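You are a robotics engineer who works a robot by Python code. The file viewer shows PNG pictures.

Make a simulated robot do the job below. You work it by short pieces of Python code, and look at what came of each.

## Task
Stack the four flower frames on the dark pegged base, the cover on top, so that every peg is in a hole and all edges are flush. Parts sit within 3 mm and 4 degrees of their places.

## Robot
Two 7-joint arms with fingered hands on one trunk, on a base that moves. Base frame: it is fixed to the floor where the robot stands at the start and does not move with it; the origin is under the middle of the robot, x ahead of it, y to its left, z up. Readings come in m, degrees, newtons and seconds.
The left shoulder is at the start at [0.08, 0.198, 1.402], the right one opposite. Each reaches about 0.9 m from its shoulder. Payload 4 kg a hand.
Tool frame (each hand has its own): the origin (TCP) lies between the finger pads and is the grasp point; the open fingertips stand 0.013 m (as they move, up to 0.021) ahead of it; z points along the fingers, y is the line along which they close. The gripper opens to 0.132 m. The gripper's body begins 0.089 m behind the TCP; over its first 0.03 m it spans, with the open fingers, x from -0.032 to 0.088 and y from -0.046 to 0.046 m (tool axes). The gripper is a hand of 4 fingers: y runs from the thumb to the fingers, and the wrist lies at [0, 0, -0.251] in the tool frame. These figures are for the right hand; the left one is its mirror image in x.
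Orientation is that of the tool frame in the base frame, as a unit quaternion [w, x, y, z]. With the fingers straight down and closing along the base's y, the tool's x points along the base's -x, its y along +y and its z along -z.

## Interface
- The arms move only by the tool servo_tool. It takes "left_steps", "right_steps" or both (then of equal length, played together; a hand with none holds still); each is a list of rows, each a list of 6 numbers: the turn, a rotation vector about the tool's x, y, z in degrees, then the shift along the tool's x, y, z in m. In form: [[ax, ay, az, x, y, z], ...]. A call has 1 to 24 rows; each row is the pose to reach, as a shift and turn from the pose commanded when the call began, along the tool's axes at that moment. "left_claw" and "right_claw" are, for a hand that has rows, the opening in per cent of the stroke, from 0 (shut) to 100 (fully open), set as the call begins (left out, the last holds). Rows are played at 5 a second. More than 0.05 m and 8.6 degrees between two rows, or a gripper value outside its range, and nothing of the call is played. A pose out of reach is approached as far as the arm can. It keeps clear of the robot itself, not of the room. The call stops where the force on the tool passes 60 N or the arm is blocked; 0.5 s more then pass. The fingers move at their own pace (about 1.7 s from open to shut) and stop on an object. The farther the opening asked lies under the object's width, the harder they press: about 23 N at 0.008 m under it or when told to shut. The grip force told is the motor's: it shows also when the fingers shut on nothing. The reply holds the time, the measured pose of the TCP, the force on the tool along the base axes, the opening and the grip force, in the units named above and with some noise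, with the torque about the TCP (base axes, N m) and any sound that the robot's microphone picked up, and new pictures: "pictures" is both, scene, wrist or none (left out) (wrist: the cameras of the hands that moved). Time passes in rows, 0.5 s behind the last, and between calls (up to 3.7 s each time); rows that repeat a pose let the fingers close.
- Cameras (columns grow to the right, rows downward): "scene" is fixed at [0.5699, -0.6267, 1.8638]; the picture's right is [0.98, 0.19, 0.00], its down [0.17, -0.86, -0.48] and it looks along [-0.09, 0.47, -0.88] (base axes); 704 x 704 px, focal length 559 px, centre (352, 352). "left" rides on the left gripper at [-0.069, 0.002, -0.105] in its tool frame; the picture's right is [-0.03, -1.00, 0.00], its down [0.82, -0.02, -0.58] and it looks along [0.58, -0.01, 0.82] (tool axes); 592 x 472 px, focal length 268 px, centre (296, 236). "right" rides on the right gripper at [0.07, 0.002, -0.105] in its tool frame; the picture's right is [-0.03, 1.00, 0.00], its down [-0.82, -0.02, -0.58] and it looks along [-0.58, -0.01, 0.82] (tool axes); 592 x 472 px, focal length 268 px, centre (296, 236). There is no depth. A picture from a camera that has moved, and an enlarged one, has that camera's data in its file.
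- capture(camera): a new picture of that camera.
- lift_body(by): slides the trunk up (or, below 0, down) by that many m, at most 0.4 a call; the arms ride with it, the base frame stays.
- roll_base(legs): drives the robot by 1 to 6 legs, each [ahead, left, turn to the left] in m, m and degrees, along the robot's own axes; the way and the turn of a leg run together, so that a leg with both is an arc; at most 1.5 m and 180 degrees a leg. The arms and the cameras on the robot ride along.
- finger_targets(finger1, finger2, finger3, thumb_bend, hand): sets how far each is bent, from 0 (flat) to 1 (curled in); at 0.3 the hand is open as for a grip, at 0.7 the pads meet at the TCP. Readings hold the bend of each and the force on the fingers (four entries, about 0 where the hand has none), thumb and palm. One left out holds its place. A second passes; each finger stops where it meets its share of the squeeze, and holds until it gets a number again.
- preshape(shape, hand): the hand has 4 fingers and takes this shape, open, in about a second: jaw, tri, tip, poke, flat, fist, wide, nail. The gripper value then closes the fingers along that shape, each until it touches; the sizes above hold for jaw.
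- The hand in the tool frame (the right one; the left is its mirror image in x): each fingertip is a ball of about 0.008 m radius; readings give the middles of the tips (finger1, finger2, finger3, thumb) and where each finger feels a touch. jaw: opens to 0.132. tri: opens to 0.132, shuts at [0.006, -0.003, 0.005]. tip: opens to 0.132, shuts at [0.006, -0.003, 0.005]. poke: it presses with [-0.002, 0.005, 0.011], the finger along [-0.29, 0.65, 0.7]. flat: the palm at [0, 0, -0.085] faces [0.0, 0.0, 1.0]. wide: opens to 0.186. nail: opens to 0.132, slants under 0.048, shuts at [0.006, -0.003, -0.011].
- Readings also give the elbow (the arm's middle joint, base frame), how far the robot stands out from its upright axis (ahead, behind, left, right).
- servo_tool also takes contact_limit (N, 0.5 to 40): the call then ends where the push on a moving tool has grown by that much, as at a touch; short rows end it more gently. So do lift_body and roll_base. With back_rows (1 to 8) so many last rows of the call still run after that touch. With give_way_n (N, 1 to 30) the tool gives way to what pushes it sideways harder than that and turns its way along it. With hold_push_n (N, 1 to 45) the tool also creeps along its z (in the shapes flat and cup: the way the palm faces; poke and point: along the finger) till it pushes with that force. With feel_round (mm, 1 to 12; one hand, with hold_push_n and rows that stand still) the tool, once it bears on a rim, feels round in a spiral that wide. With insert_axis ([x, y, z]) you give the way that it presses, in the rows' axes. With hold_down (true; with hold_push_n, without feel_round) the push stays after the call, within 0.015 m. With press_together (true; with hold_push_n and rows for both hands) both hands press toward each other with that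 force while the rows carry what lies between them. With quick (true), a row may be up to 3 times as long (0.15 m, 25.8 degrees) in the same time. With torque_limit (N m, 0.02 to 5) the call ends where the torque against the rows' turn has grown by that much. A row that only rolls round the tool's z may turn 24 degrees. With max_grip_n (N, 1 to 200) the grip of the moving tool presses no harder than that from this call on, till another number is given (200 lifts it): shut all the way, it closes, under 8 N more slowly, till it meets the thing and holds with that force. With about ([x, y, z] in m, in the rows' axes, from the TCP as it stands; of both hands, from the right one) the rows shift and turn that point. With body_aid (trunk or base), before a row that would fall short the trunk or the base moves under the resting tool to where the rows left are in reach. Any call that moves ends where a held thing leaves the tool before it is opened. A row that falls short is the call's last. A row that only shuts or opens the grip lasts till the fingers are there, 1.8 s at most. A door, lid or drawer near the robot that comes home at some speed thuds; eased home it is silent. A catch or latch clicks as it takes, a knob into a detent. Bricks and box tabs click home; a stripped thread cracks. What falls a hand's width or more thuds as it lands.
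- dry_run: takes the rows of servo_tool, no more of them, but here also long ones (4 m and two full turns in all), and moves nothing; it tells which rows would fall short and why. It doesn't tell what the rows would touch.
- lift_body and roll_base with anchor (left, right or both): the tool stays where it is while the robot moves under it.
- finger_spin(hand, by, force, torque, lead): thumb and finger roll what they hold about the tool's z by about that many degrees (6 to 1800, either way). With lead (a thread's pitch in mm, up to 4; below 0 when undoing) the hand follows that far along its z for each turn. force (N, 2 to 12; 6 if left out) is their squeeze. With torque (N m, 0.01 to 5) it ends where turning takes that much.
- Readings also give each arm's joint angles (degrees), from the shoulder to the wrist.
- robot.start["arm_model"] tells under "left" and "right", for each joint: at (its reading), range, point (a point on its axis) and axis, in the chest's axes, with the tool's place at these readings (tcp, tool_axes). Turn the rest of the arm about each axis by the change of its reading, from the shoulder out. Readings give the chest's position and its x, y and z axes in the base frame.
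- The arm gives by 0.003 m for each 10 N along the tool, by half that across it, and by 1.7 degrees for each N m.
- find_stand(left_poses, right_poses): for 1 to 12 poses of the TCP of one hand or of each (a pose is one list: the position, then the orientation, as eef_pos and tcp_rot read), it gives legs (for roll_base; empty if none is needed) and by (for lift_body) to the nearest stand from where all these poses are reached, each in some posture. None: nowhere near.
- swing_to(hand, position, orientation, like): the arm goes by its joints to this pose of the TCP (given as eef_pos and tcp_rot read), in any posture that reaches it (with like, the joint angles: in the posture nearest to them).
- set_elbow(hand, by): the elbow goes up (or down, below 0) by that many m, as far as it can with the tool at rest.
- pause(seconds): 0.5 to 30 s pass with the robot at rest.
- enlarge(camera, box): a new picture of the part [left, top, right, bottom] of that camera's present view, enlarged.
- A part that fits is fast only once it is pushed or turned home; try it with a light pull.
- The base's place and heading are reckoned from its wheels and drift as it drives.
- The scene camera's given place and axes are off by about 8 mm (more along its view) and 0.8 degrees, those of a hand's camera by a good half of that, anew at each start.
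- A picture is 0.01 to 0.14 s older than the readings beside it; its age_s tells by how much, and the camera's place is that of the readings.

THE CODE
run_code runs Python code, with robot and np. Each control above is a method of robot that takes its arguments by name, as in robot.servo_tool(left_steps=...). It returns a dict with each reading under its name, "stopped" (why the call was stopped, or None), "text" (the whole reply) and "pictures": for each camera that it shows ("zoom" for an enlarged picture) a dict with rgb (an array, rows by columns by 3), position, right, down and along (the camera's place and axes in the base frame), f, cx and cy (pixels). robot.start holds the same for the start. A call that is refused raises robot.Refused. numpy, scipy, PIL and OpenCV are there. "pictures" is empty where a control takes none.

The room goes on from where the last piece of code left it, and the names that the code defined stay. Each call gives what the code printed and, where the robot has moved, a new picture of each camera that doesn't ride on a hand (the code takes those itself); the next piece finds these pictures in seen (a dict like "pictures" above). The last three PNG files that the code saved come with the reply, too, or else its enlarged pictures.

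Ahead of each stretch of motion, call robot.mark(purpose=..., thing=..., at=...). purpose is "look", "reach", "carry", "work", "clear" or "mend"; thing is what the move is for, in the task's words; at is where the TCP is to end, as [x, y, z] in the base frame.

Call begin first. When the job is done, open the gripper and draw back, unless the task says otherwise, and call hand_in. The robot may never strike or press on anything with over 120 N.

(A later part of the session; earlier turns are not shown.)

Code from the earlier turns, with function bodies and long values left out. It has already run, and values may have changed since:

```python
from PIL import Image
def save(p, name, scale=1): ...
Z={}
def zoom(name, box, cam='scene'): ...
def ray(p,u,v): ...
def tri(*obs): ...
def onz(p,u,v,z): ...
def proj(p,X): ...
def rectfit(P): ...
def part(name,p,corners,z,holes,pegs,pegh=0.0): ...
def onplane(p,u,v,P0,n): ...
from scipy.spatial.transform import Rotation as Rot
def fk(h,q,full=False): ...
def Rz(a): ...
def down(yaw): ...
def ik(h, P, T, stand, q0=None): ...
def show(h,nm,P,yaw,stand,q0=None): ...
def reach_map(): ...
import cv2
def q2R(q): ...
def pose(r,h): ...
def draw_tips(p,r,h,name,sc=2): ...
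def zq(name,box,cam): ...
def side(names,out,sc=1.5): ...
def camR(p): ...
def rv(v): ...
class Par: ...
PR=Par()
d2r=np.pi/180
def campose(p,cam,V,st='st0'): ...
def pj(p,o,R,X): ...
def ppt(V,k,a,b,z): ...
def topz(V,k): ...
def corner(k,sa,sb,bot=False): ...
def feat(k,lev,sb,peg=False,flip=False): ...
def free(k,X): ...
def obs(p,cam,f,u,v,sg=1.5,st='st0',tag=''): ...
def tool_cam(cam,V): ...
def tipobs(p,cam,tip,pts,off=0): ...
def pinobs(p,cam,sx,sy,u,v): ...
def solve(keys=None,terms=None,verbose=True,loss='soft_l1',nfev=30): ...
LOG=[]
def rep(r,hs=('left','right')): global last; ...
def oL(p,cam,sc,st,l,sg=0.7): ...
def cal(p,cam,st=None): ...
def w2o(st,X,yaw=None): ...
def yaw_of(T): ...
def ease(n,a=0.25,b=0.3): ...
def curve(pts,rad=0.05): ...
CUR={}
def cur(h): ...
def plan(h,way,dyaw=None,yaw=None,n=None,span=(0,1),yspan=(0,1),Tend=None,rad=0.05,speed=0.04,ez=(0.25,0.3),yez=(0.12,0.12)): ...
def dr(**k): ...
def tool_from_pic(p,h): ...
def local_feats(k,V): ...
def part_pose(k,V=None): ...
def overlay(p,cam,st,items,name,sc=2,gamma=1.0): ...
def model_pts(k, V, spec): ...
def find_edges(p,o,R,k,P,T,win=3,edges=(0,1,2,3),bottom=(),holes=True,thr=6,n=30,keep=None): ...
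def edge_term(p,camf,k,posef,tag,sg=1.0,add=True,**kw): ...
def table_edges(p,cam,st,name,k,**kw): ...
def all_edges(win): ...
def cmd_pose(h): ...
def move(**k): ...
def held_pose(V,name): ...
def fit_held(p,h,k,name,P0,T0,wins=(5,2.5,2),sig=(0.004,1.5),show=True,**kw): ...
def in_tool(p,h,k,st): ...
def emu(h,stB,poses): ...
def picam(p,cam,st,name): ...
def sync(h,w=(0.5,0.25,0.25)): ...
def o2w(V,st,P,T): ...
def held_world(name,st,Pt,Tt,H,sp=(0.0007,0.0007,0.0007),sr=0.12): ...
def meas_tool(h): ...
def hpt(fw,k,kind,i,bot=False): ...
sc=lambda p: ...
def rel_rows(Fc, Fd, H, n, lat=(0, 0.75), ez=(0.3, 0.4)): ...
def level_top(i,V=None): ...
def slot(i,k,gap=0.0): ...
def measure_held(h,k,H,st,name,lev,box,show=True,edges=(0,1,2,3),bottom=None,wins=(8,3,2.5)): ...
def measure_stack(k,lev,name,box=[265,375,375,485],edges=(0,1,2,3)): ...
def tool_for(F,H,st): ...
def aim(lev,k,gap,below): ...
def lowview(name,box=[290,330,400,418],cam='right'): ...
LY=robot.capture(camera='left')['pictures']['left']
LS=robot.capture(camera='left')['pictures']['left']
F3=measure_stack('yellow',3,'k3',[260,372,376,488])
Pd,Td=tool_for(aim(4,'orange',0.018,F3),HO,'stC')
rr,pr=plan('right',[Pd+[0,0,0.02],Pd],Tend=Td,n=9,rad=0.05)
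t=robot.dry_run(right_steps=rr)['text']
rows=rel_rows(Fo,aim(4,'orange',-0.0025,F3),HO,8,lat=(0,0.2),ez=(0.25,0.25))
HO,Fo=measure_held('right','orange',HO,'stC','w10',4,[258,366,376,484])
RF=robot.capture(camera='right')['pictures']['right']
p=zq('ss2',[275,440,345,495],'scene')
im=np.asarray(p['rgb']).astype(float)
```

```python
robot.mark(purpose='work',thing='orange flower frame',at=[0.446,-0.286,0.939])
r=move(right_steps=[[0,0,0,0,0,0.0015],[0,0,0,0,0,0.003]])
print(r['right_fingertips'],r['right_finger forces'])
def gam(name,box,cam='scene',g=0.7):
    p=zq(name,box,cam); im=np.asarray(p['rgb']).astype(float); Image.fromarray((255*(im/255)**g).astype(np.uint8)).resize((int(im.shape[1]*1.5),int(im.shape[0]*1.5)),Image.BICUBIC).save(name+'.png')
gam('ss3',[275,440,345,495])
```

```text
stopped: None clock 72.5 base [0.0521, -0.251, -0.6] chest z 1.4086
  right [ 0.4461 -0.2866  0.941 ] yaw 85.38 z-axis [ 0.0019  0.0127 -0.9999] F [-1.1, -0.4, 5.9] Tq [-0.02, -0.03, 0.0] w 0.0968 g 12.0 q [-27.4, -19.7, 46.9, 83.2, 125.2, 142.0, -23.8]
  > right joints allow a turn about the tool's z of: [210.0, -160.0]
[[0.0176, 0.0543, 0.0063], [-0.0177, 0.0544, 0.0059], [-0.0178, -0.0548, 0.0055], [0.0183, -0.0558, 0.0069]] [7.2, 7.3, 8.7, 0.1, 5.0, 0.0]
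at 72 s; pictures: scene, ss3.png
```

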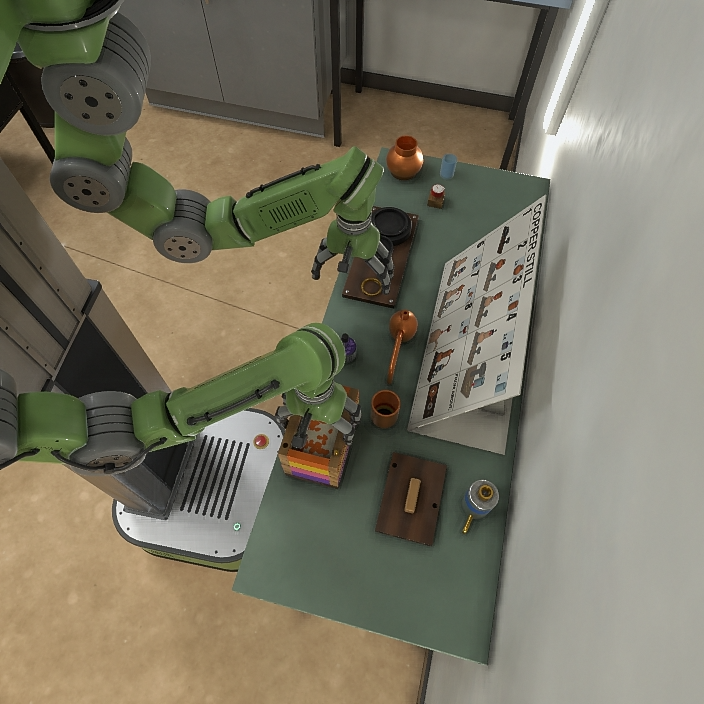

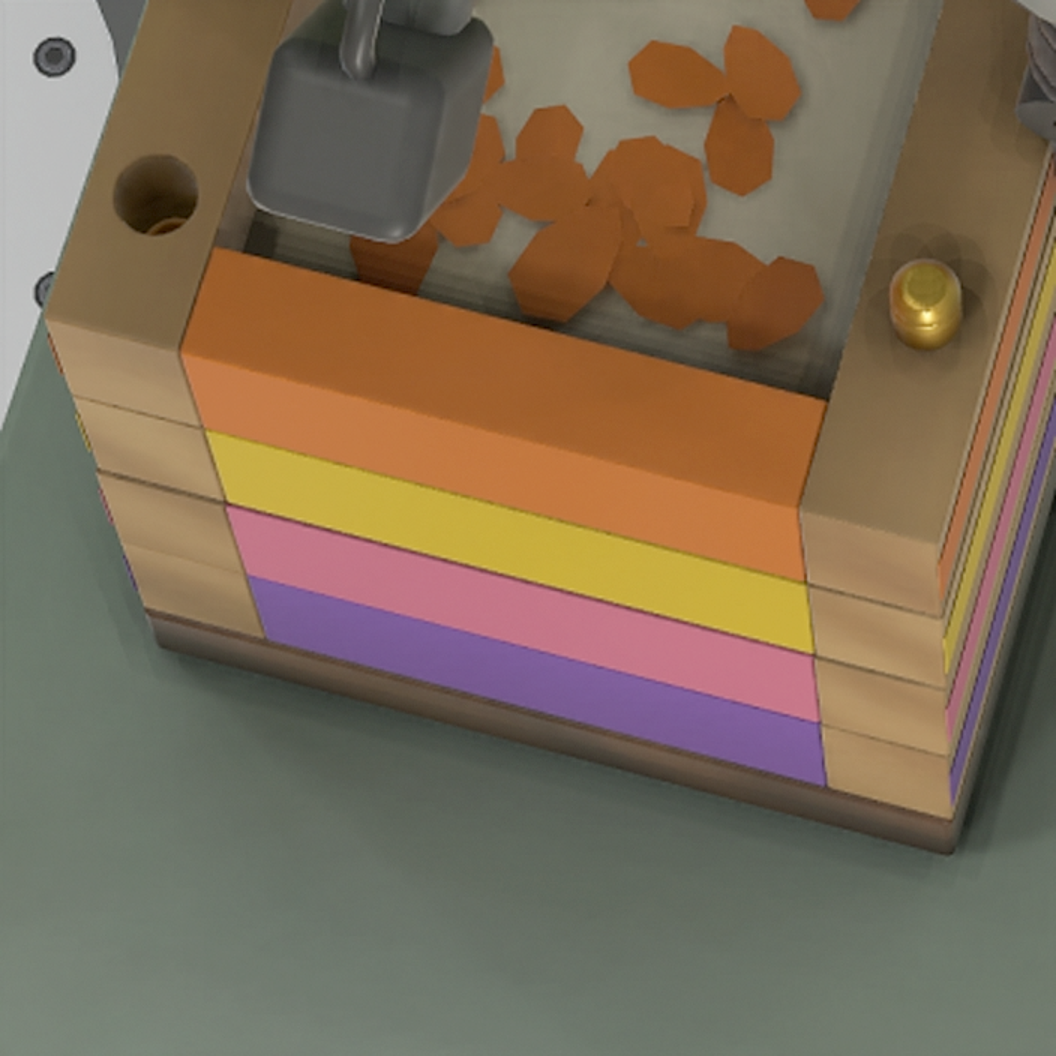

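```python
cz=cal(Z['cover'],'scene'); cr=cal(Z['r3'],'right','st0'); cy_=cal(LY,'left','stB'); cf=cal(RF,'right','stC')
Cc,Ct=part_pose('cover')
def loc(X): return Ct.T@(X-Cc)*1000
for nm,a,b in (('top near -x corner',(304,440),(366,183)),('top far -x',(349,229),(481,185)),('top far +x',(411,242),(477,203)),('top near +x',(370,455),(369,202))):
    X,e=tri((cz,*a),(cr,*b)); print(nm,loc(X),e)
print('foot',loc(onz(cr,366,155,Cc[2])),loc(onz(cr,476,157,Cc[2])))
def box_overlay(p,cam,st,F,dims,name,sc=2):
    o,R=campose(p,cam,PR.v,st); im=cv2.resize(np.ascontiguousarray(p['rgb']).astype(np.uint8),None,fx=sc,fy=sc,interpolation=cv2.INTER_CUBIC)
    a,b,h=dims; C=np.array([(a,b),(-a,b),(-a,-b),(a,-b)])
    for z,col in ((0,(0,255,255)),(h,(255,0,0))):
        for i in range(4):
            for t in np.linspace(0,1,12):
                u,v=pj(p,o,R,F[0]+F[1]@np.r_[C[i]*(1-t)+C[(i+1)%4]*t,z])[0]*sc; cv2.circle(im,(int(u),int(v)),1,col,-1)
    Image.fromarray(im).save(name)
box_overlay(Z['r3'],'right','st0',(Cc,Ct),(0.03,0.009,0.02),'a.png'); box_overlay(Z['cover'],'scene',None,(Cc,Ct),(0.03,0.009,0.02),'b.png',1.5)
```

```text
top near -x corner [-30.7198   8.5425  19.6638] [0.0012, 0.0012]
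top far -x [29.0438  8.5291 18.9562] [0.0001, 0.0001]
top far +x [30.0366 -8.3777 18.7007] [0.0003, 0.0003]
top near +x [-28.4406  -9.0091  19.177 ] [0.0004, 0.0004]
foot [-29.1134   4.7247   0.    ] [31.2437  5.3334  0.    ]
at 72 s; pictures: a.png, b.png
```

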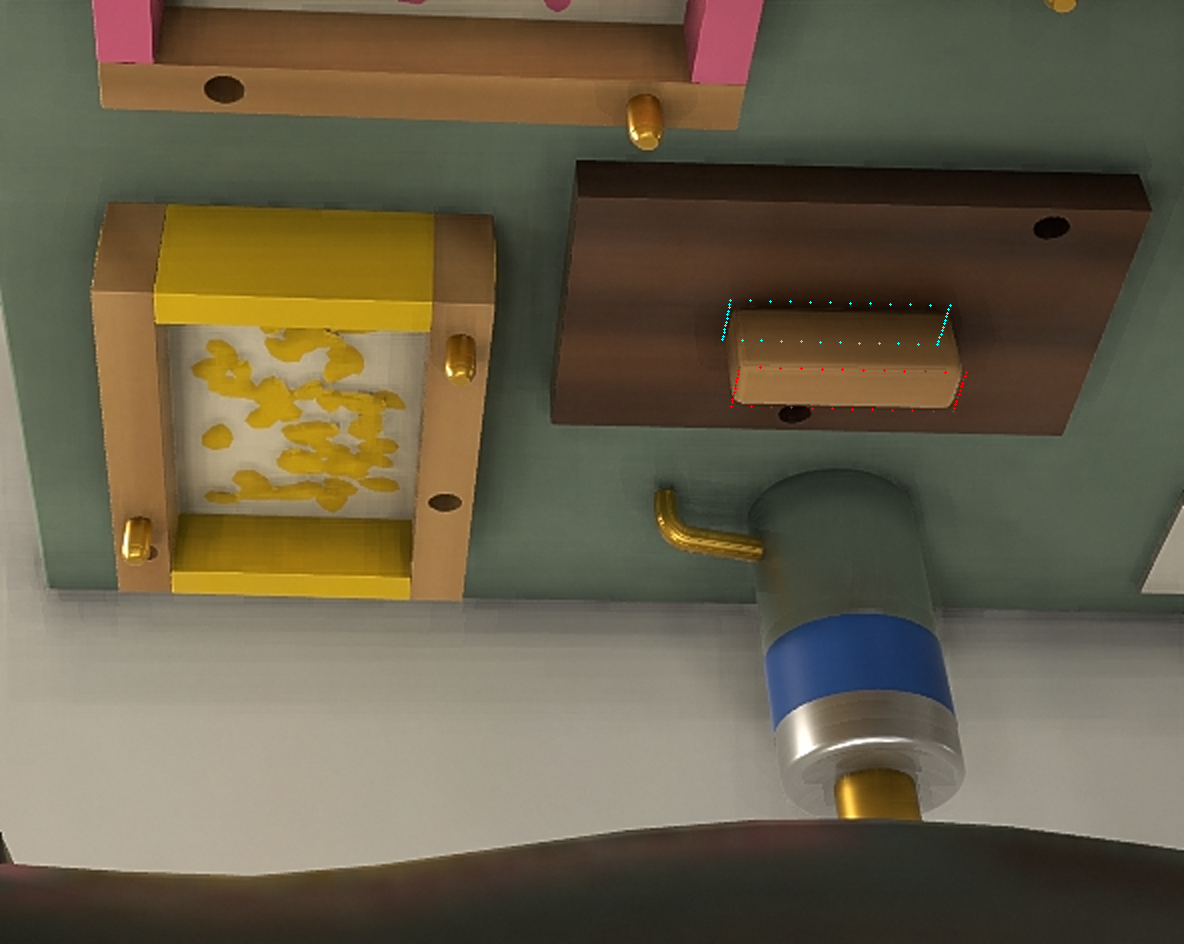

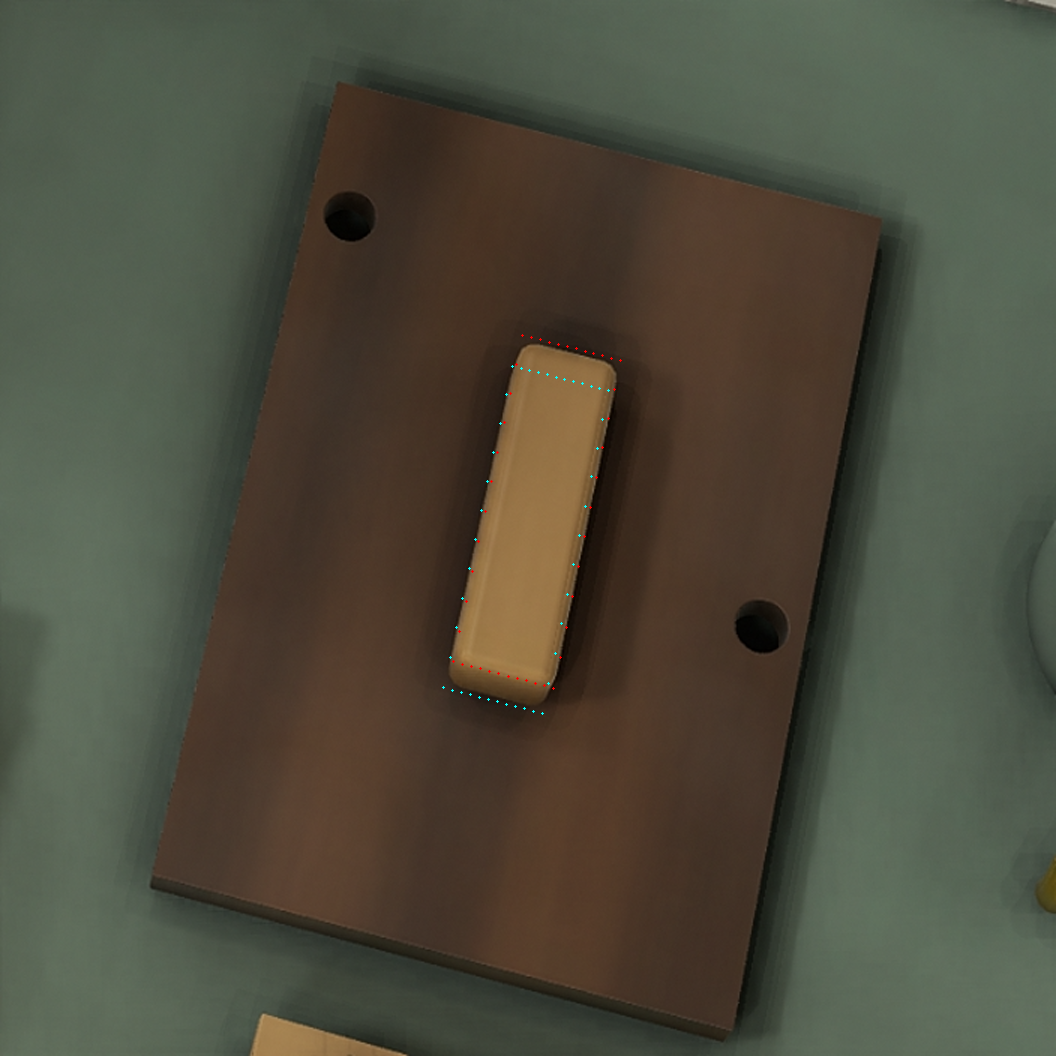

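```python
robot.mark(purpose='clear',thing='orange flower frame',at=[0.446,-0.286,0.985])
sync('right'); P0=CUR['right'][0]
rr,pr=plan('right',[P0+[0,0,0.047]],n=4)
r=move(right_steps=[[0,0,0,0,0,0]]*3+rr,right_claw=93)
RS=robot.capture(camera='right')['pictures']['right']
sync('right'); P0=CUR['right'][0]
G,gy=w2o('stC',np.r_[PR.v['cover'][:2],0.849],PR.v['cover'][2]); print(G,gy)
rr,pr=plan('right',[np.r_[G[:2],0.985]+[-0.005,0,0],np.r_[G[:2],0.885]],yaw=gy,n=12,rad=0.07)
for a,T in pr: print(a,round(yaw_of(T)))
t=robot.dry_run(right_steps=rr)['text']; print(t); assert 'every row' in t
robot.mark(purpose='reach',thing='cover',at=G.tolist())
r=move(right_steps=rr,right_claw=32)
print(r['right_fingertips'])
RH=robot.capture(camera='right')['pictures']['right']; overlay(RH,'right','stC',['cover'],'RH.png')
F4=measure_stack('orange',4,'k4',[258,366,376,484])
```

```text
right cmd [ 0.4458 -0.2864  0.9364] pic [ 0.4466 -0.2848  0.9395] read [ 0.4461 -0.2866  0.941 ] yaw pic 85.38 read 85.38 z [ 0.0006  0.014  -0.9999] [ 0.0019  0.0127 -0.9999]
right rows 4 len 0.047 dyaw 0.0 max step 0.016 / 0.0 deg
stopped: None clock 76.3 base [0.0521, -0.2509, -0.6] chest z 1.4091
  right [ 0.4456 -0.2862  0.9835] yaw 85.38 z-axis [ 0.0002  0.0057 -1.    ] F [0.6, -0.1, -0.1] Tq [-0.06, 0.0, 0.03] w 0.1222 g 0.1 q [-27.8, -23.5, 58.6, 79.8, 116.1, 152.7, -32.3]
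  > right joints allow a turn about the tool's z of: [210.0, -160.0]
right cmd [ 0.4455 -0.2869  0.9831] pic [ 0.4468 -0.2832  0.9834] read [ 0.4456 -0.2862  0.9835] yaw pic 85.43 read 85.38 z [ 0.0001  0.0059 -1.    ] [ 0.0002  0.0057 -1.    ]
[ 0.6276 -0.3589  0.849 ] 85.60540435706912
right rows 12 len 0.268 dyaw 0.2 max step 0.031 / 0.0 deg
[ 0.4506 -0.2877  0.9833] 85
[ 0.4648 -0.2936  0.9835] 85
[ 0.4885 -0.3034  0.9837] 85
[ 0.517  -0.3152  0.984 ] 85
[ 0.5455 -0.327   0.9842] 85
[ 0.5739 -0.3387  0.9834] 86
[ 0.601  -0.3497  0.9744] 86
[ 0.6199 -0.357   0.9519] 86
[ 0.6257 -0.3589  0.9235] 86
[ 0.6268 -0.3589  0.9021] 86
[ 0.6274 -0.3589  0.8893] 86
[ 0.6276 -0.3589  0.885 ] 86
every row is in reach
right fingertips at the last pose, as now bent (base frame): [[0.557, -0.373, 0.88], [0.56, -0.337, 0.879], [0.697, -0.348, 0.88], [0.696, -0.384, 0.88]]
stopped: None clock 79.0 base [0.0521, -0.2509, -0.6] chest z 1.4099
  right [ 0.628  -0.3595  0.886 ] yaw 85.38 z-axis [-0.0031 -0.0055 -1.    ] F [0.1, -0.2, -0.4] Tq [-0.01, 0.02, 0.03] w 0.042 g 0.0 q [-10.8, 19.2, 23.3, 51.5, 141.4, 115.4, -23.6]
  > right joints allow a turn about the tool's z of: [190.0, -150.0]
[[0.0184, 0.0294, 0.0053], [-0.0182, 0.0296, 0.0048], [-0.0177, -0.0287, 0.0052], [0.0181, -0.028, 0.0053]]
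k4 {'e0': (10, -1.2), 'e1': (30, -4.5), 'e2': (16, -0.8), 'h1': (14, -1.0)}
rms 0.4626183768644731
k4 {'e0': (10, -1.5), 'e1': (30, 0.2), 'e2': (16, -0.6), 'h1': (16, 0.3)}
rms 0.3361772844498278
k4 {'e0': (10, -1.5), 'e1': (30, 0.1), 'e2': (16, -0.5), 'h1': (16, 0.3)}
rms 0.33387325219027153
orange on stack: offset mm [0.1786 1.4752 0.0771] rot [-0.001   0.0036  0.2454]
at 79 s; pictures: scene, RH.png, k4.png
```

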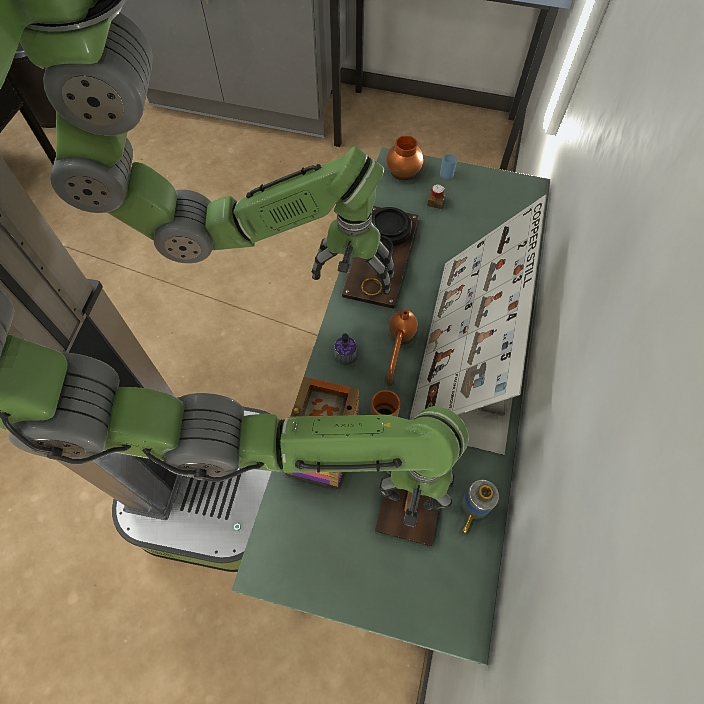

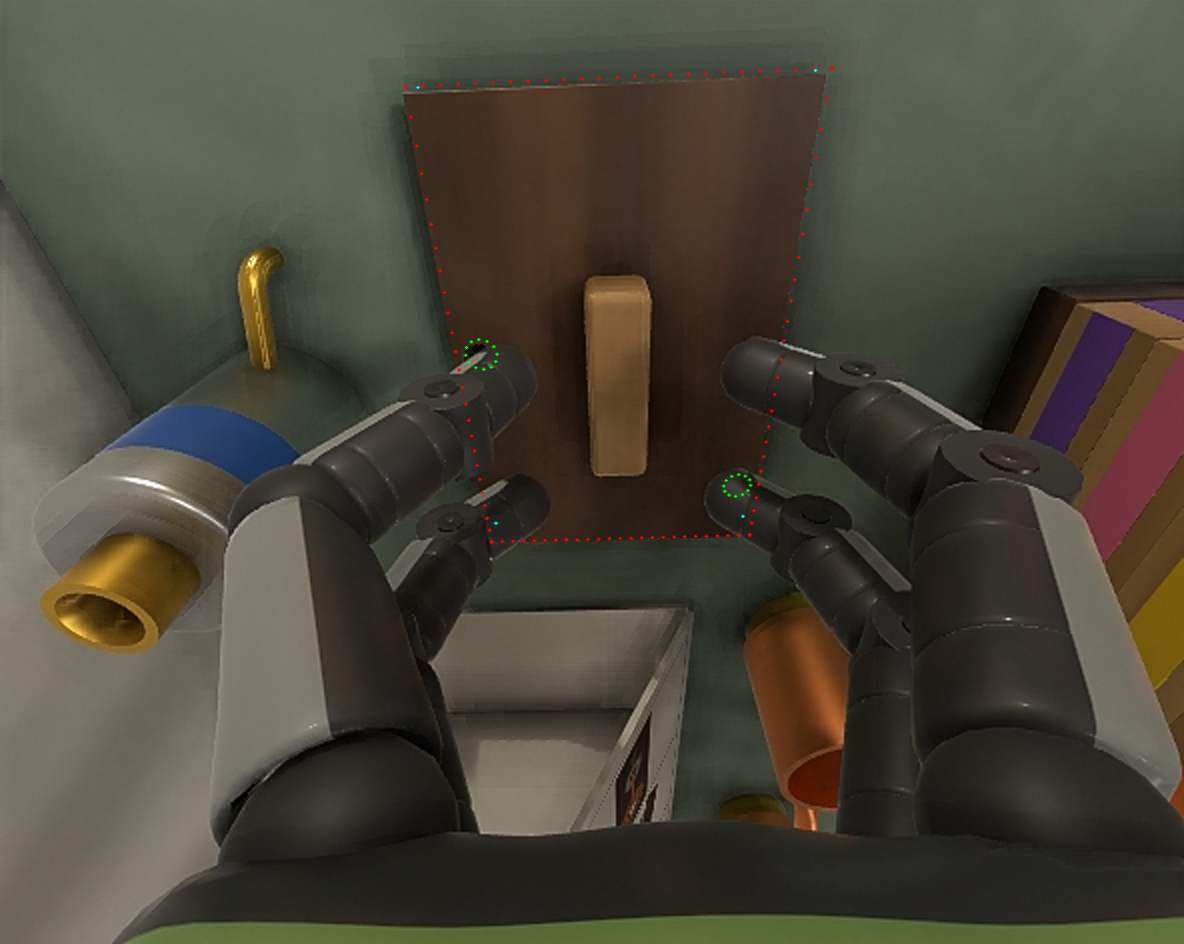

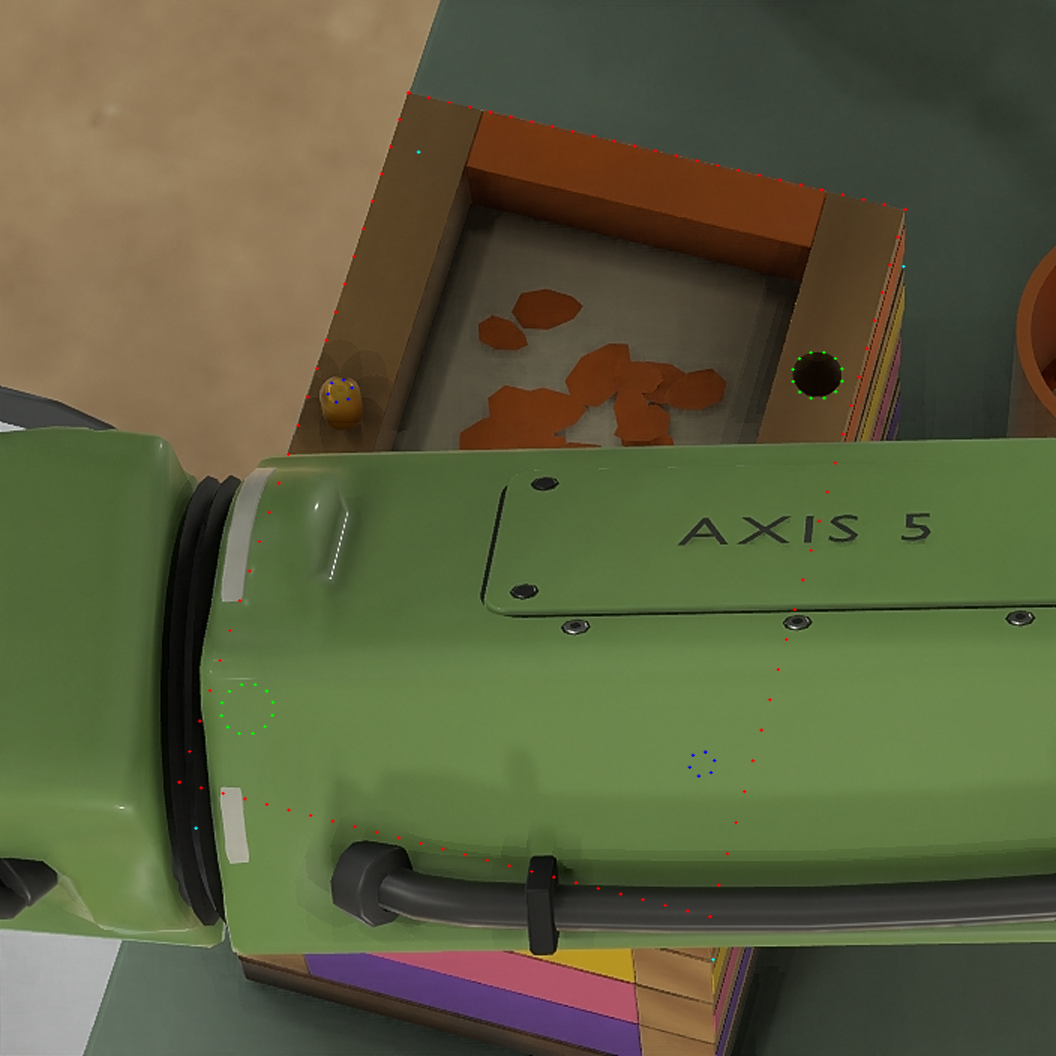

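```python
gam('sv1',[470,130,592,227],'right'); gam('sv2',[500,230,592,400],'right')
P0,T0=in_tool(RH,'right','cover','stC'); print('from table model',P0*1000)
HC0=fit_held(RH,'right','cover','h_c0',P0,T0,wins=(6,4,2.5,2),sig=(0.004,0.3),holes=False)
# orange on the stack as seen by the hand camera on the way up
Pt,Tt=tool_from_pic(RS,'right'); D=slot(4,'orange'); X,y=w2o('stC',D[0],PR.v['base'][2]+np.pi)
H4=fit_held(RS,'right','orange','h_o4',Tt.T@(X-Pt),Tt.T@Rz(y),wins=(6,4,2.5,2),show=False)
Fw=o2w(PR.v,'stC',Pt+Tt@H4[0],Tt@H4[1]); print('hand cam: orange vs slot',(Fw[0]-D[0])*1000,np.degrees(Rot.from_matrix(Fw[1]@D[1].T).as_rotvec()))
Pt,Tt=tool_from_pic(LS,'left'); D=slot(3,'yellow'); X,y=w2o('stB',D[0],PR.v['base'][2])
H3=fit_held(LS,'left','yellow','h_y3',Tt.T@(X-Pt),Tt.T@Rz(y),wins=(6,4,2.5,2),show=False)
Fw=o2w(PR.v,'stB',Pt+Tt@H3[0],Tt@H3[1]); print('hand cam: yellow vs slot',(Fw[0]-D[0])*1000,np.degrees(Rot.from_matrix(Fw[1]@D[1].T).as_rotvec()))
```

```text
from table model [ 0.3203 -0.1962 51.9188]
h_c0 {'e0': (14, 2.1), 'e1': (29, 3.7), 'e2': (12, -1.7), 'e3': (23, -0.7)}
rms 1.3328748202058638
h_c0 {'e0': (15, -0.1), 'e1': (30, 0.2), 'e2': (14, -0.1), 'e3': (22, -0.0)}
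rms 0.866118529999647
h_c0 {'e0': (15, -0.1), 'e1': (30, 0.1), 'e2': (13, -0.1), 'e3': (21, -0.0)}
rms 0.6728595617202745
h_c0 {'e0': (16, -0.1), 'e1': (30, 0.2), 'e2': (13, -0.0), 'e3': (21, -0.0)}
rms 0.6801379806164
h_c0 in tool: pos [-1.0027 -1.1718 52.3476] rot [ 0.0073 -0.1792 -0.4412] sd [0.0502 0.1044 0.1471] [0.2415 0.1221 0.0741]
h_o4 {'e0': (30, -2.6), 'e1': (30, -5.0), 'e2': (23, 1.0), 'h0': (7, 1.3), 'h1': (7, -1.6)}
rms 3.6009196821418428
  big h_o4 [  0.4   1.2   1.1   1.1   1.5 -12.   -8.9   0.8]
h_o4 {'e0': (29, -0.0), 'e1': (30, -0.3), 'e2': (28, 0.3), 'e3': (27, 2.8), 'h0': (16, 0.2), 'h1': (16, -0.1)}
rms 0.6447439030971245
h_o4 {'e0': (30, 0.1), 'e1': (30, -0.1), 'e2': (29, 0.2), 'e3': (30, 0.0), 'h0': (16, 0.2), 'h1': (16, -0.0)}
rms 0.605118046742652
h_o4 {'e0': (30, 0.0), 'e1': (30, -0.0), 'e2': (28, 0.2), 'e3': (30, -0.1), 'h0': (16, 0.3), 'h1': (16, -0.0)}
rms 0.5297935660255872
h_o4 in tool: pos [ 0.9349 -0.3217 33.8902] rot [ 0.3235  0.3861 -0.4078] sd [0.0362 0.0673 0.0927] [0.1798 0.0913 0.0437]
hand cam: orange vs slot [1.4217 3.6922 1.5893] [-0.0697 -0.3002  0.3301]
h_y3 {'e0': (29, 2.1), 'e1': (30, 1.3), 'e2': (29, -1.9), 'e3': (30, -0.4), 'h0': (16, -0.1), 'h1': (16, -0.3)}
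rms 1.4441020576423358
h_y3 {'e0': (29, 0.0), 'e1': (30, -0.0), 'e2': (30, -0.0), 'e3': (30, -0.1), 'h0': (16, -0.0), 'h1': (16, -0.1)}
rms 0.6045995850501108
h_y3 {'e0': (30, 0.0), 'e1': (30, -0.0), 'e2': (30, -0.0), 'e3': (30, -0.0), 'h0': (16, -0.1), 'h1': (16, -0.1)}
rms 0.31801137909921307
h_y3 {'e0': (30, 0.0), 'e1': (30, 0.0), 'e2': (30, 0.0), 'e3': (30, -0.0), 'h0': (16, -0.0), 'h1': (16, -0.1)}
rms 0.31860135424765296
h_y3 in tool: pos [ 0.2844 -0.1177 46.9132] rot [-0.3511  0.2365  0.5149] sd [0.037  0.0617 0.0866] [0.1544 0.0963 0.0425]
hand cam: yellow vs slot [ 1.1318  0.2831 -0.1351] [ 0.1276 -0.1788  0.0882]
at 79 s; pictures: sv1.png, sv2.png, h_c0.png
```

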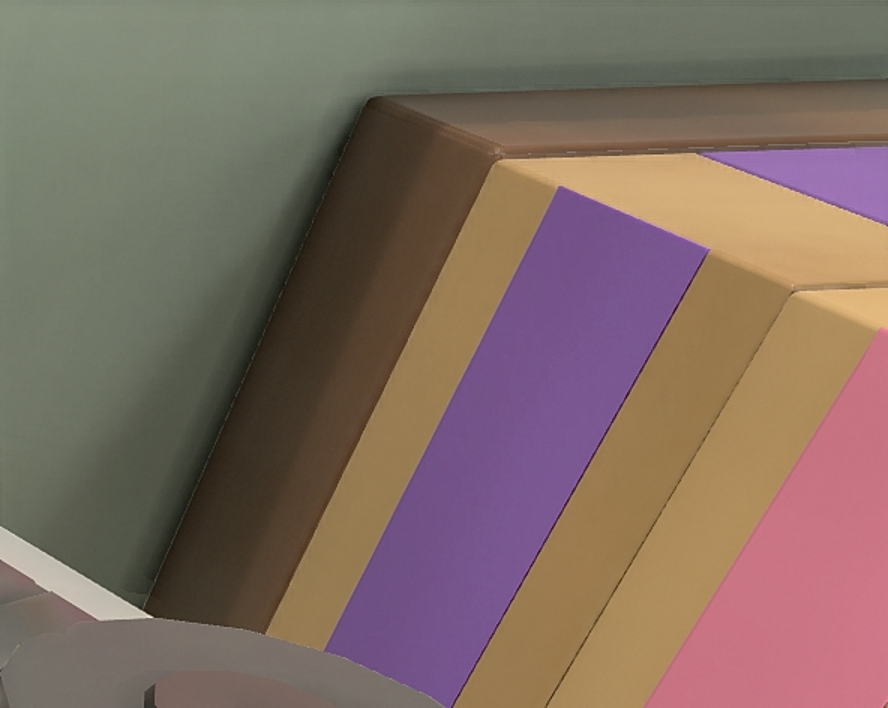

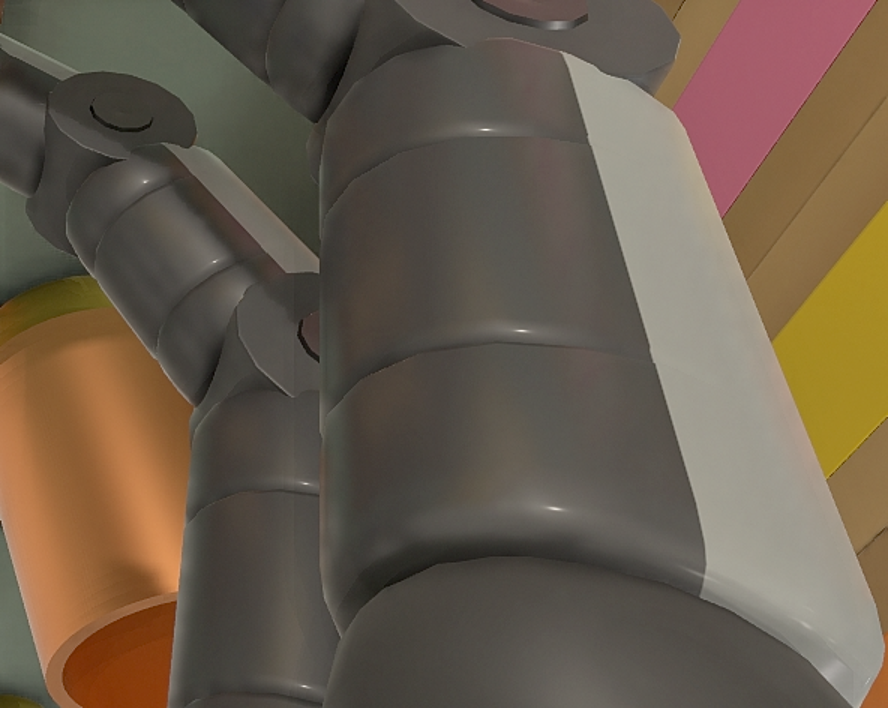

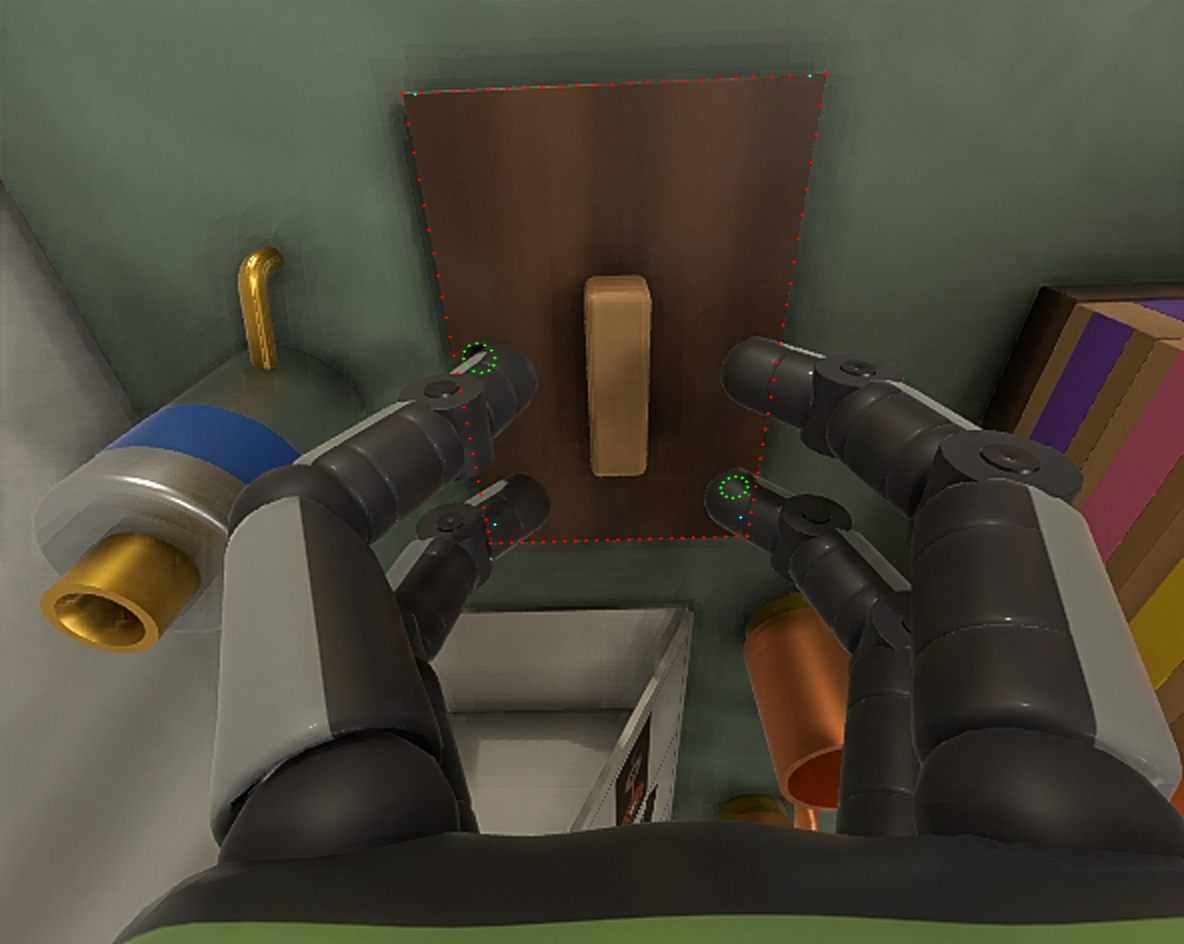

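```python
Pt,Tt=meas_tool('right'); Fc=(Pt+Tt@HC0[0],Tt@HC0[1]); yy=np.degrees(np.arctan2(Fc[1][1,0],Fc[1][0,0])); print(Fc[0],yy)
CUR['right']=(Pt,Tt)
G=Fc[0]+np.array([0,0,0.0165])
rr,pr=plan('right',[G+[0,0,0.02],G],yaw=yy,n=5,rad=0.015)
t=robot.dry_run(right_steps=rr)['text']; print(t); assert 'every row' in t
r=move(right_steps=rr)
assert np.linalg.norm(r['right_contact_force'])<4
r=move(right_steps=[[0,0,0,0,0,0]],right_claw=5,max_grip_n=18)
print(r['right_fingertips'],r['right_finger forces'],r['right_bend'])
RH2=robot.capture(camera='right')['pictures']['right']
HC=fit_held(RH2,'right','cover','h_cover',np.array([0,0,0.0165]),np.round(HC0[1]),wins=(7,4,2.5,2))
```

```text
[ 0.6289 -0.3583  0.8327] 85.79295576283647
right rows 5 len 0.036 dyaw 0.4 max step 0.010 / 0.1 deg
every row is in reach
right fingertips at the last pose, as now bent (base frame): [[0.598, -0.376, 0.844], [0.601, -0.34, 0.844], [0.658, -0.344, 0.844], [0.656, -0.38, 0.844]]
stopped: None clock 80.3 base [0.0521, -0.2509, -0.6] chest z 1.4099
  right [ 0.6284 -0.3602  0.8488] yaw 85.95 z-axis [-0.003  -0.0056 -1.    ] F [-0.8, 0.1, 0.2] Tq [0.01, -0.04, 0.03] w 0.042 g 0.1 q [-10.7, 22.5, 17.4, 47.8, 145.9, 106.5, -19.5]
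  > right joints allow a turn about the tool's z of: [190.0, -150.0]
stopped: None clock 82.2 base [0.0521, -0.2509, -0.6] chest z 1.4099
  right [ 0.6287 -0.3605  0.8497] yaw 85.95 z-axis [-0.0002 -0.0057 -1.    ] F [0.1, -0.1, 0.0] Tq [0.0, 0.0, 0.02] w 0.0178 g 17.6 q [-10.8, 22.3, 17.6, 48.0, 145.8, 106.6, -19.6]
  > right joints allow a turn about the tool's z of: [190.0, -150.0]
[[0.0177, 0.0144, 0.0039], [-0.0174, 0.0139, 0.004], [-0.0175, -0.0139, 0.0037], [0.0176, -0.0137, 0.0042]] [14.1, 14.8, 14.9, 0.0, 14.1, 0.0] [0.67, 0.67, 0.67, 0.65]
h_cover {'e0': (17, -1.6), 'e1': (30, 4.4), 'e2': (6, -1.4), 'e3': (28, -4.6), 'h0': (4, -3.1)}
rms 1.2886409570814055
h_cover {'e0': (15, -0.0), 'e1': (30, -0.0), 'e2': (13, 0.0), 'e3': (28, -0.1), 'h0': (3, 0.8)}
rms 0.6266246982537902
h_cover {'e0': (15, 0.0), 'e1': (30, 0.1), 'e2': (13, 0.0), 'e3': (28, 0.0), 'h0': (3, 0.7)}
rms 0.614949067609882
h_cover {'e0': (15, 0.0), 'e1': (30, -0.0), 'e2': (13, 0.0), 'e3': (28, 0.0), 'h0': (3, 0.7)}
rms 0.6283237347788648
h_cover in tool: pos [-1.3025 -0.088  14.4264] rot [-0.6859 -0.5971 -0.3353] sd [0.0382 0.0921 0.09  ] [0.2011 0.0806 0.0587]
at 82 s; pictures: scene, h_cover.png
```

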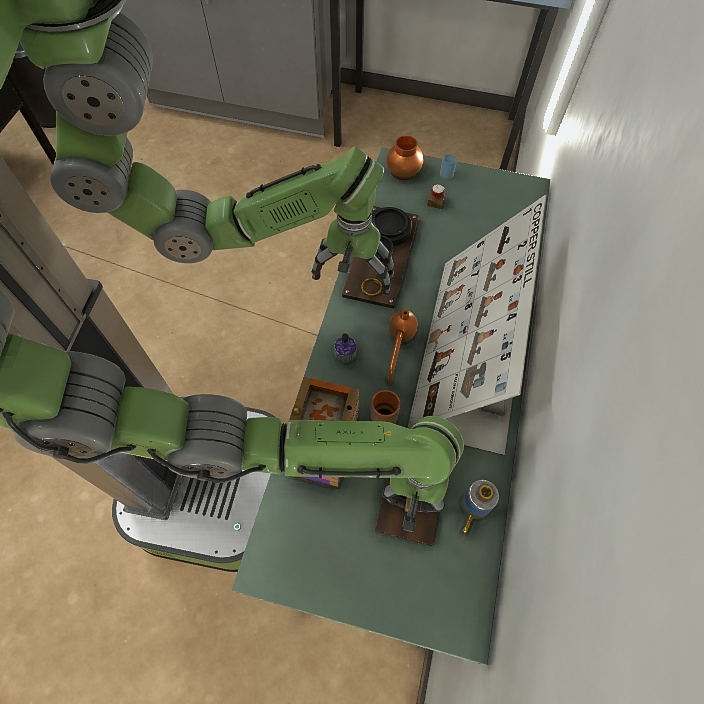

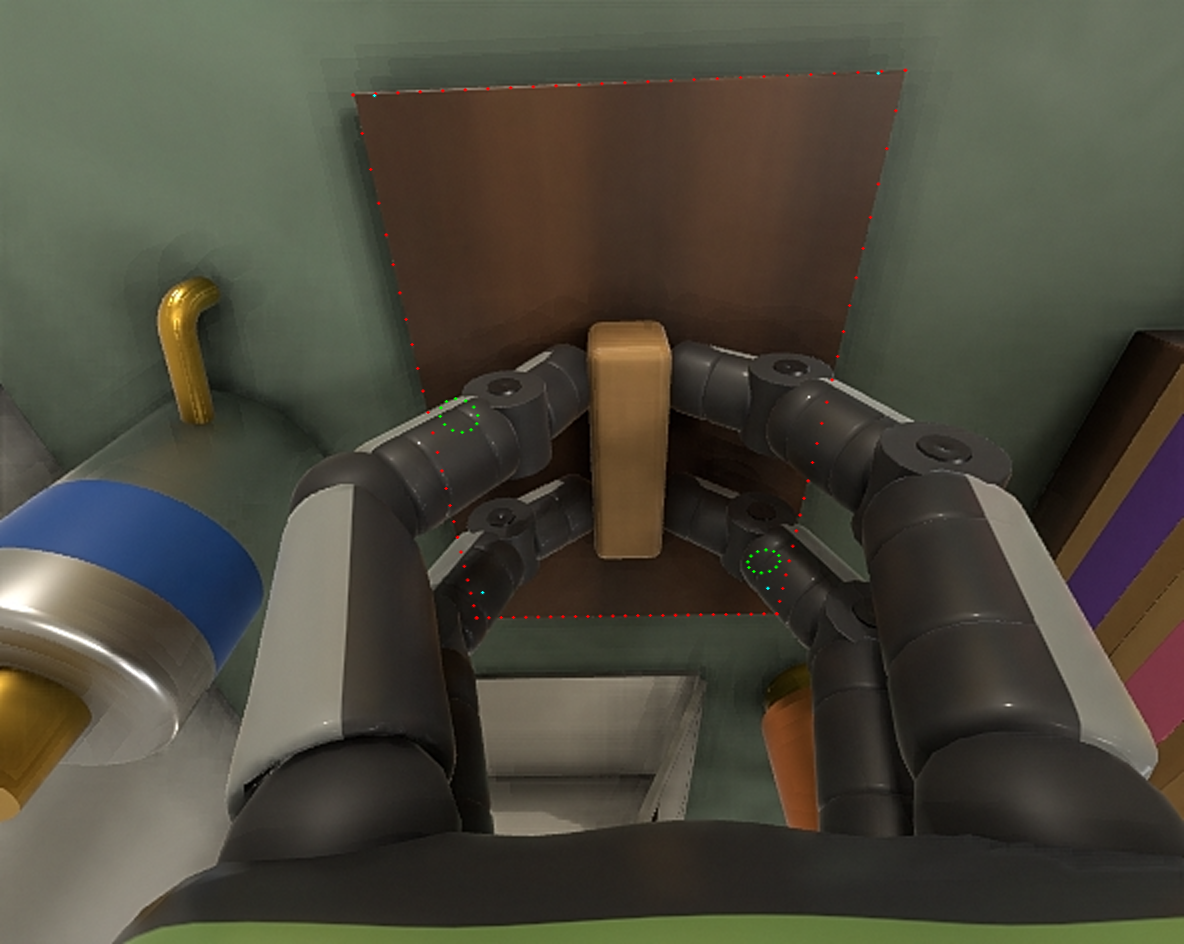

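```python
sync('right'); P0=CUR['right'][0]
Dc=slot(5,'cover',0.019); Dc=(Dc[0]+[0.0002,0.0009,0],Dc[1])
Pd,Td=tool_for(Dc,HC,'stC'); print(Pd,yaw_of(Td))
rr,pr=plan('right',[np.array([0.615,-0.357,1.012]),Pd+[0,0,0.014],Pd],Tend=Td,dyaw=-180,n=24,rad=0.045,ez=(0.12,0.8),yez=(0.14,0.08))
tt=np.linspace(-1,1,21); rim=np.array([(0.075*a,0.052*s,0) for a in tt for s in (1,-1)]+[(0.075*s,0.052*a,0) for a in tt for s in (1,-1)])
Bc,Bt=slot(4,'purple')
for a,T in pr:
    X=a+T@HC[0]+rim@(T@HC[1]).T; zb=X[:,2].min()-0.012
    db=np.linalg.norm(X[:,:2]-[0.746,-0.339],axis=1).min()-0.031
    l=np.abs((X-Bc)@Bt)[:,:2]-[0.075,0.052]; ds=np.linalg.norm(np.maximum(l,0),axis=1).min()
    print(a,round(yaw_of(T)),'bottom %.3f  bottle %.3f  stack %.3f'%(zb,db,ds))
t=robot.dry_run(right_steps=rr)['text']; print(t)
```

```text
right cmd [ 0.6284 -0.3599  0.8489] pic [ 0.6293 -0.3588  0.8484] read [ 0.6287 -0.3605  0.8497] yaw pic 85.82 read 85.95 z [-0.0032 -0.0049 -1.    ] [-0.0002 -0.0057 -1.    ]
[ 0.4461 -0.2856  0.9931] -94.83048884273504
right rows 24 len 0.339 dyaw -180.7 max step 0.026 / 8.5 deg
[ 0.6283 -0.3597  0.8536] 85 bottom 0.826  bottle 0.032  stack 0.081
[ 0.6272 -0.3595  0.8671] 81 bottom 0.840  bottle 0.031  stack 0.079
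[ 0.6253 -0.3591  0.8897] 75 bottom 0.862  bottle 0.028  stack 0.073
[ 0.6231 -0.3586  0.9158] 66 bottom 0.888  bottle 0.022  stack 0.064
[ 0.6209 -0.3582  0.9419] 58 bottom 0.915  bottle 0.013  stack 0.052
[ 0.6188 -0.3578  0.967 ] 49 bottom 0.940  bottle 0.008  stack 0.040
[ 0.6131 -0.3558  0.99  ] 41 bottom 0.963  bottle 0.011  stack 0.029
[ 0.5986 -0.3499  1.0057] 32 bottom 0.978  bottle 0.026  stack 0.013
[ 0.5798 -0.3421  1.0107] 24 bottom 0.984  bottle 0.047  stack 0.000
[ 0.5615 -0.3344  1.0104] 15 bottom 0.983  bottle 0.069  stack 0.000
[ 0.5446 -0.3272  1.0099] 7 bottom 0.983  bottle 0.091  stack 0.000
[ 0.5289 -0.3206  1.0095] -1 bottom 0.983  bottle 0.110  stack 0.000
[ 0.5144 -0.3145  1.0091] -10 bottom 0.982  bottle 0.125  stack 0.000
[ 0.5013 -0.3089  1.0087] -18 bottom 0.982  bottle 0.135  stack 0.000
[ 0.4893 -0.3038  1.0083] -27 bottom 0.981  bottle 0.141  stack 0.000
[ 0.4786 -0.2993  1.0079] -35 bottom 0.981  bottle 0.148  stack 0.000
[ 0.4692 -0.2954  1.0072] -44 bottom 0.980  bottle 0.157  stack 0.000
[ 0.4611 -0.2919  1.0062] -52 bottom 0.979  bottle 0.167  stack 0.000
[ 0.4544 -0.2891  1.0047] -61 bottom 0.978  bottle 0.178  stack 0.000
[ 0.4491 -0.2868  1.0026] -69 bottom 0.976  bottle 0.190  stack 0.000
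[ 0.4462 -0.2856  0.9992] -78 bottom 0.973  bottle 0.202  stack 0.000
[ 0.4461 -0.2856  0.9958] -86 bottom 0.969  bottle 0.212  stack 0.000
[ 0.4461 -0.2856  0.9938] -93 bottom 0.967  bottle 0.219  stack 0.000
[ 0.4461 -0.2856  0.9931] -95 bottom 0.967  bottle 0.220  stack 0.000
right hand would fall short: row 24 (row 24: joint 3, 7 at its end (1 is at the shoulder); short by 0.001 m and 22.0 degrees; another posture of the arm reaches the last pose; with body_aid the robot looks for a place from which the rows are in reach)
right fingertips at the last pose, as now bent (base frame): [[0.461, -0.27, 0.99], [0.458, -0.306, 0.989], [0.43, -0.304, 0.989], [0.433, -0.268, 0.99]]
at 82 s; pictures: scene
```

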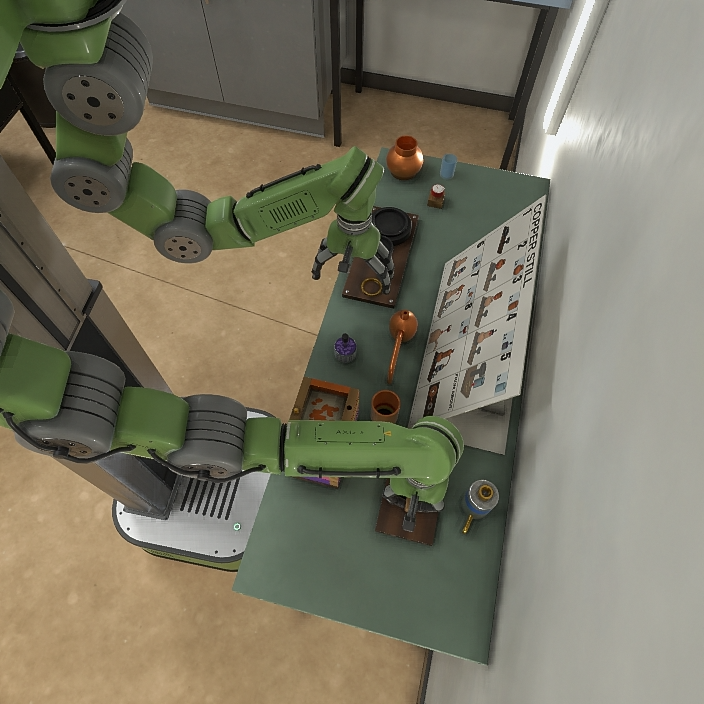

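```python
Td2=Rz(1.5)@Td
rr,pr=plan('right',[np.array([0.607,-0.357,1.012]),Pd+[0,0,0.014],Pd],Tend=Td2,dyaw=-179,n=24,rad=0.045,ez=(0.12,0.8),yez=(0.15,0.07))
for a,T in pr[:10]:
    X=a+T@HC[0]+rim@(T@HC[1]).T; zb=X[:,2].min()-0.012
    db=np.linalg.norm(X[:,:2]-[0.746,-0.339],axis=1).min()-0.031
    l=np.abs((X-Bc)@Bt)[:,:2]-[0.075,0.052]; ds=np.linalg.norm(np.maximum(l,0),axis=1).min()
    print(a,round(yaw_of(T)),'bottom %.3f  bottle %.3f  stack %.3f'%(zb,db,ds))
print(rr[-1])
t=robot.dry_run(right_steps=rr)['text']; print(t); assert 'every row' in t
robot.mark(purpose='carry',thing='cover',at=(Pd-[0,0,0.019]).tolist())
r=move(right_steps=rr)
RI=robot.capture(camera='right')['pictures']['right']
HC=fit_held(RI,'right','cover','h_cover',*HC,wins=(4,2.5,2),holes=False)
Pt,Tt=meas_tool('right'); fw=held_world('w11','stC',Pt,Tt,HC,sp=(.003,.003,.0008),sr=0.15); PR.s['w11'][5]=0.6*d2r
z=zq('w11',[256,360,378,482],'scene'); overlay(z,'scene',None,[('cover',fw(PR.v))],'w11.png',1.5,gamma=0.7)
```

```text
right rows 24 len 0.334 dyaw -179.2 max step 0.026 / 8.4 deg
[ 0.6281 -0.3597  0.8535] 85 bottom 0.826  bottle 0.033  stack 0.081
[ 0.6264 -0.3595  0.8668] 81 bottom 0.839  bottle 0.032  stack 0.078
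[ 0.6234 -0.3591  0.8888] 75 bottom 0.861  bottle 0.031  stack 0.072
[ 0.62   -0.3587  0.9144] 67 bottom 0.887  bottle 0.026  stack 0.062
[ 0.6166 -0.3582  0.9399] 59 bottom 0.913  bottle 0.019  stack 0.050
[ 0.6133 -0.3578  0.9645] 51 bottom 0.937  bottle 0.014  stack 0.037
[ 0.6076 -0.3562  0.987 ] 42 bottom 0.960  bottle 0.016  stack 0.024
[ 0.5943 -0.351   1.0036] 34 bottom 0.976  bottle 0.030  stack 0.009
[ 0.5764 -0.3434  1.0102] 25 bottom 0.983  bottle 0.049  stack 0.000
[ 0.5586 -0.3355  1.0105] 17 bottom 0.983  bottle 0.071  stack 0.000
[-1.40692, 0.96109, 179.20078, -0.06011, 0.18765, -0.14415]
every row is in reach
right fingertips at the last pose, as now bent (base frame): [[0.46, -0.27, 0.99], [0.458, -0.306, 0.989], [0.43, -0.304, 0.989], [0.432, -0.268, 0.99]]
stopped: None clock 87.6 base [0.0521, -0.2509, -0.6] chest z 1.4133
  right [ 0.446  -0.2866  0.9937] yaw -93.33 z-axis [-0.0095  0.013  -0.9999] F [-0.8, -1.4, -1.6] Tq [0.01, -0.03, -0.01] w 0.0178 g 18.3 q [-27.1, -19.8, 53.0, 85.0, 105.8, 165.0, 135.2]
  > right joints allow a turn about the tool's z of: [30.0, -330.0]
h_cover {'e0': (15, 0.2), 'e1': (23, -1.6), 'e2': (15, 0.1), 'e3': (28, 0.0)}
rms 1.303309482932002
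h_cover {'e0': (15, 0.1), 'e1': (25, -0.4), 'e2': (15, 0.3), 'e3': (27, -0.1)}
rms 1.409109513304038
h_cover {'e0': (15, 0.2), 'e1': (20, -0.5), 'e2': (14, 0.4), 'e3': (27, -0.1)}
rms 1.0552430608298606
h_cover in tool: pos [-0.5835 -0.0461 14.2652] rot [-0.0093 -0.9289  0.0596] sd [0.0562 0.1045 0.1079] [0.2319 0.1011 0.0985]
at 88 s; pictures: scene, h_cover.png, w11.png
```

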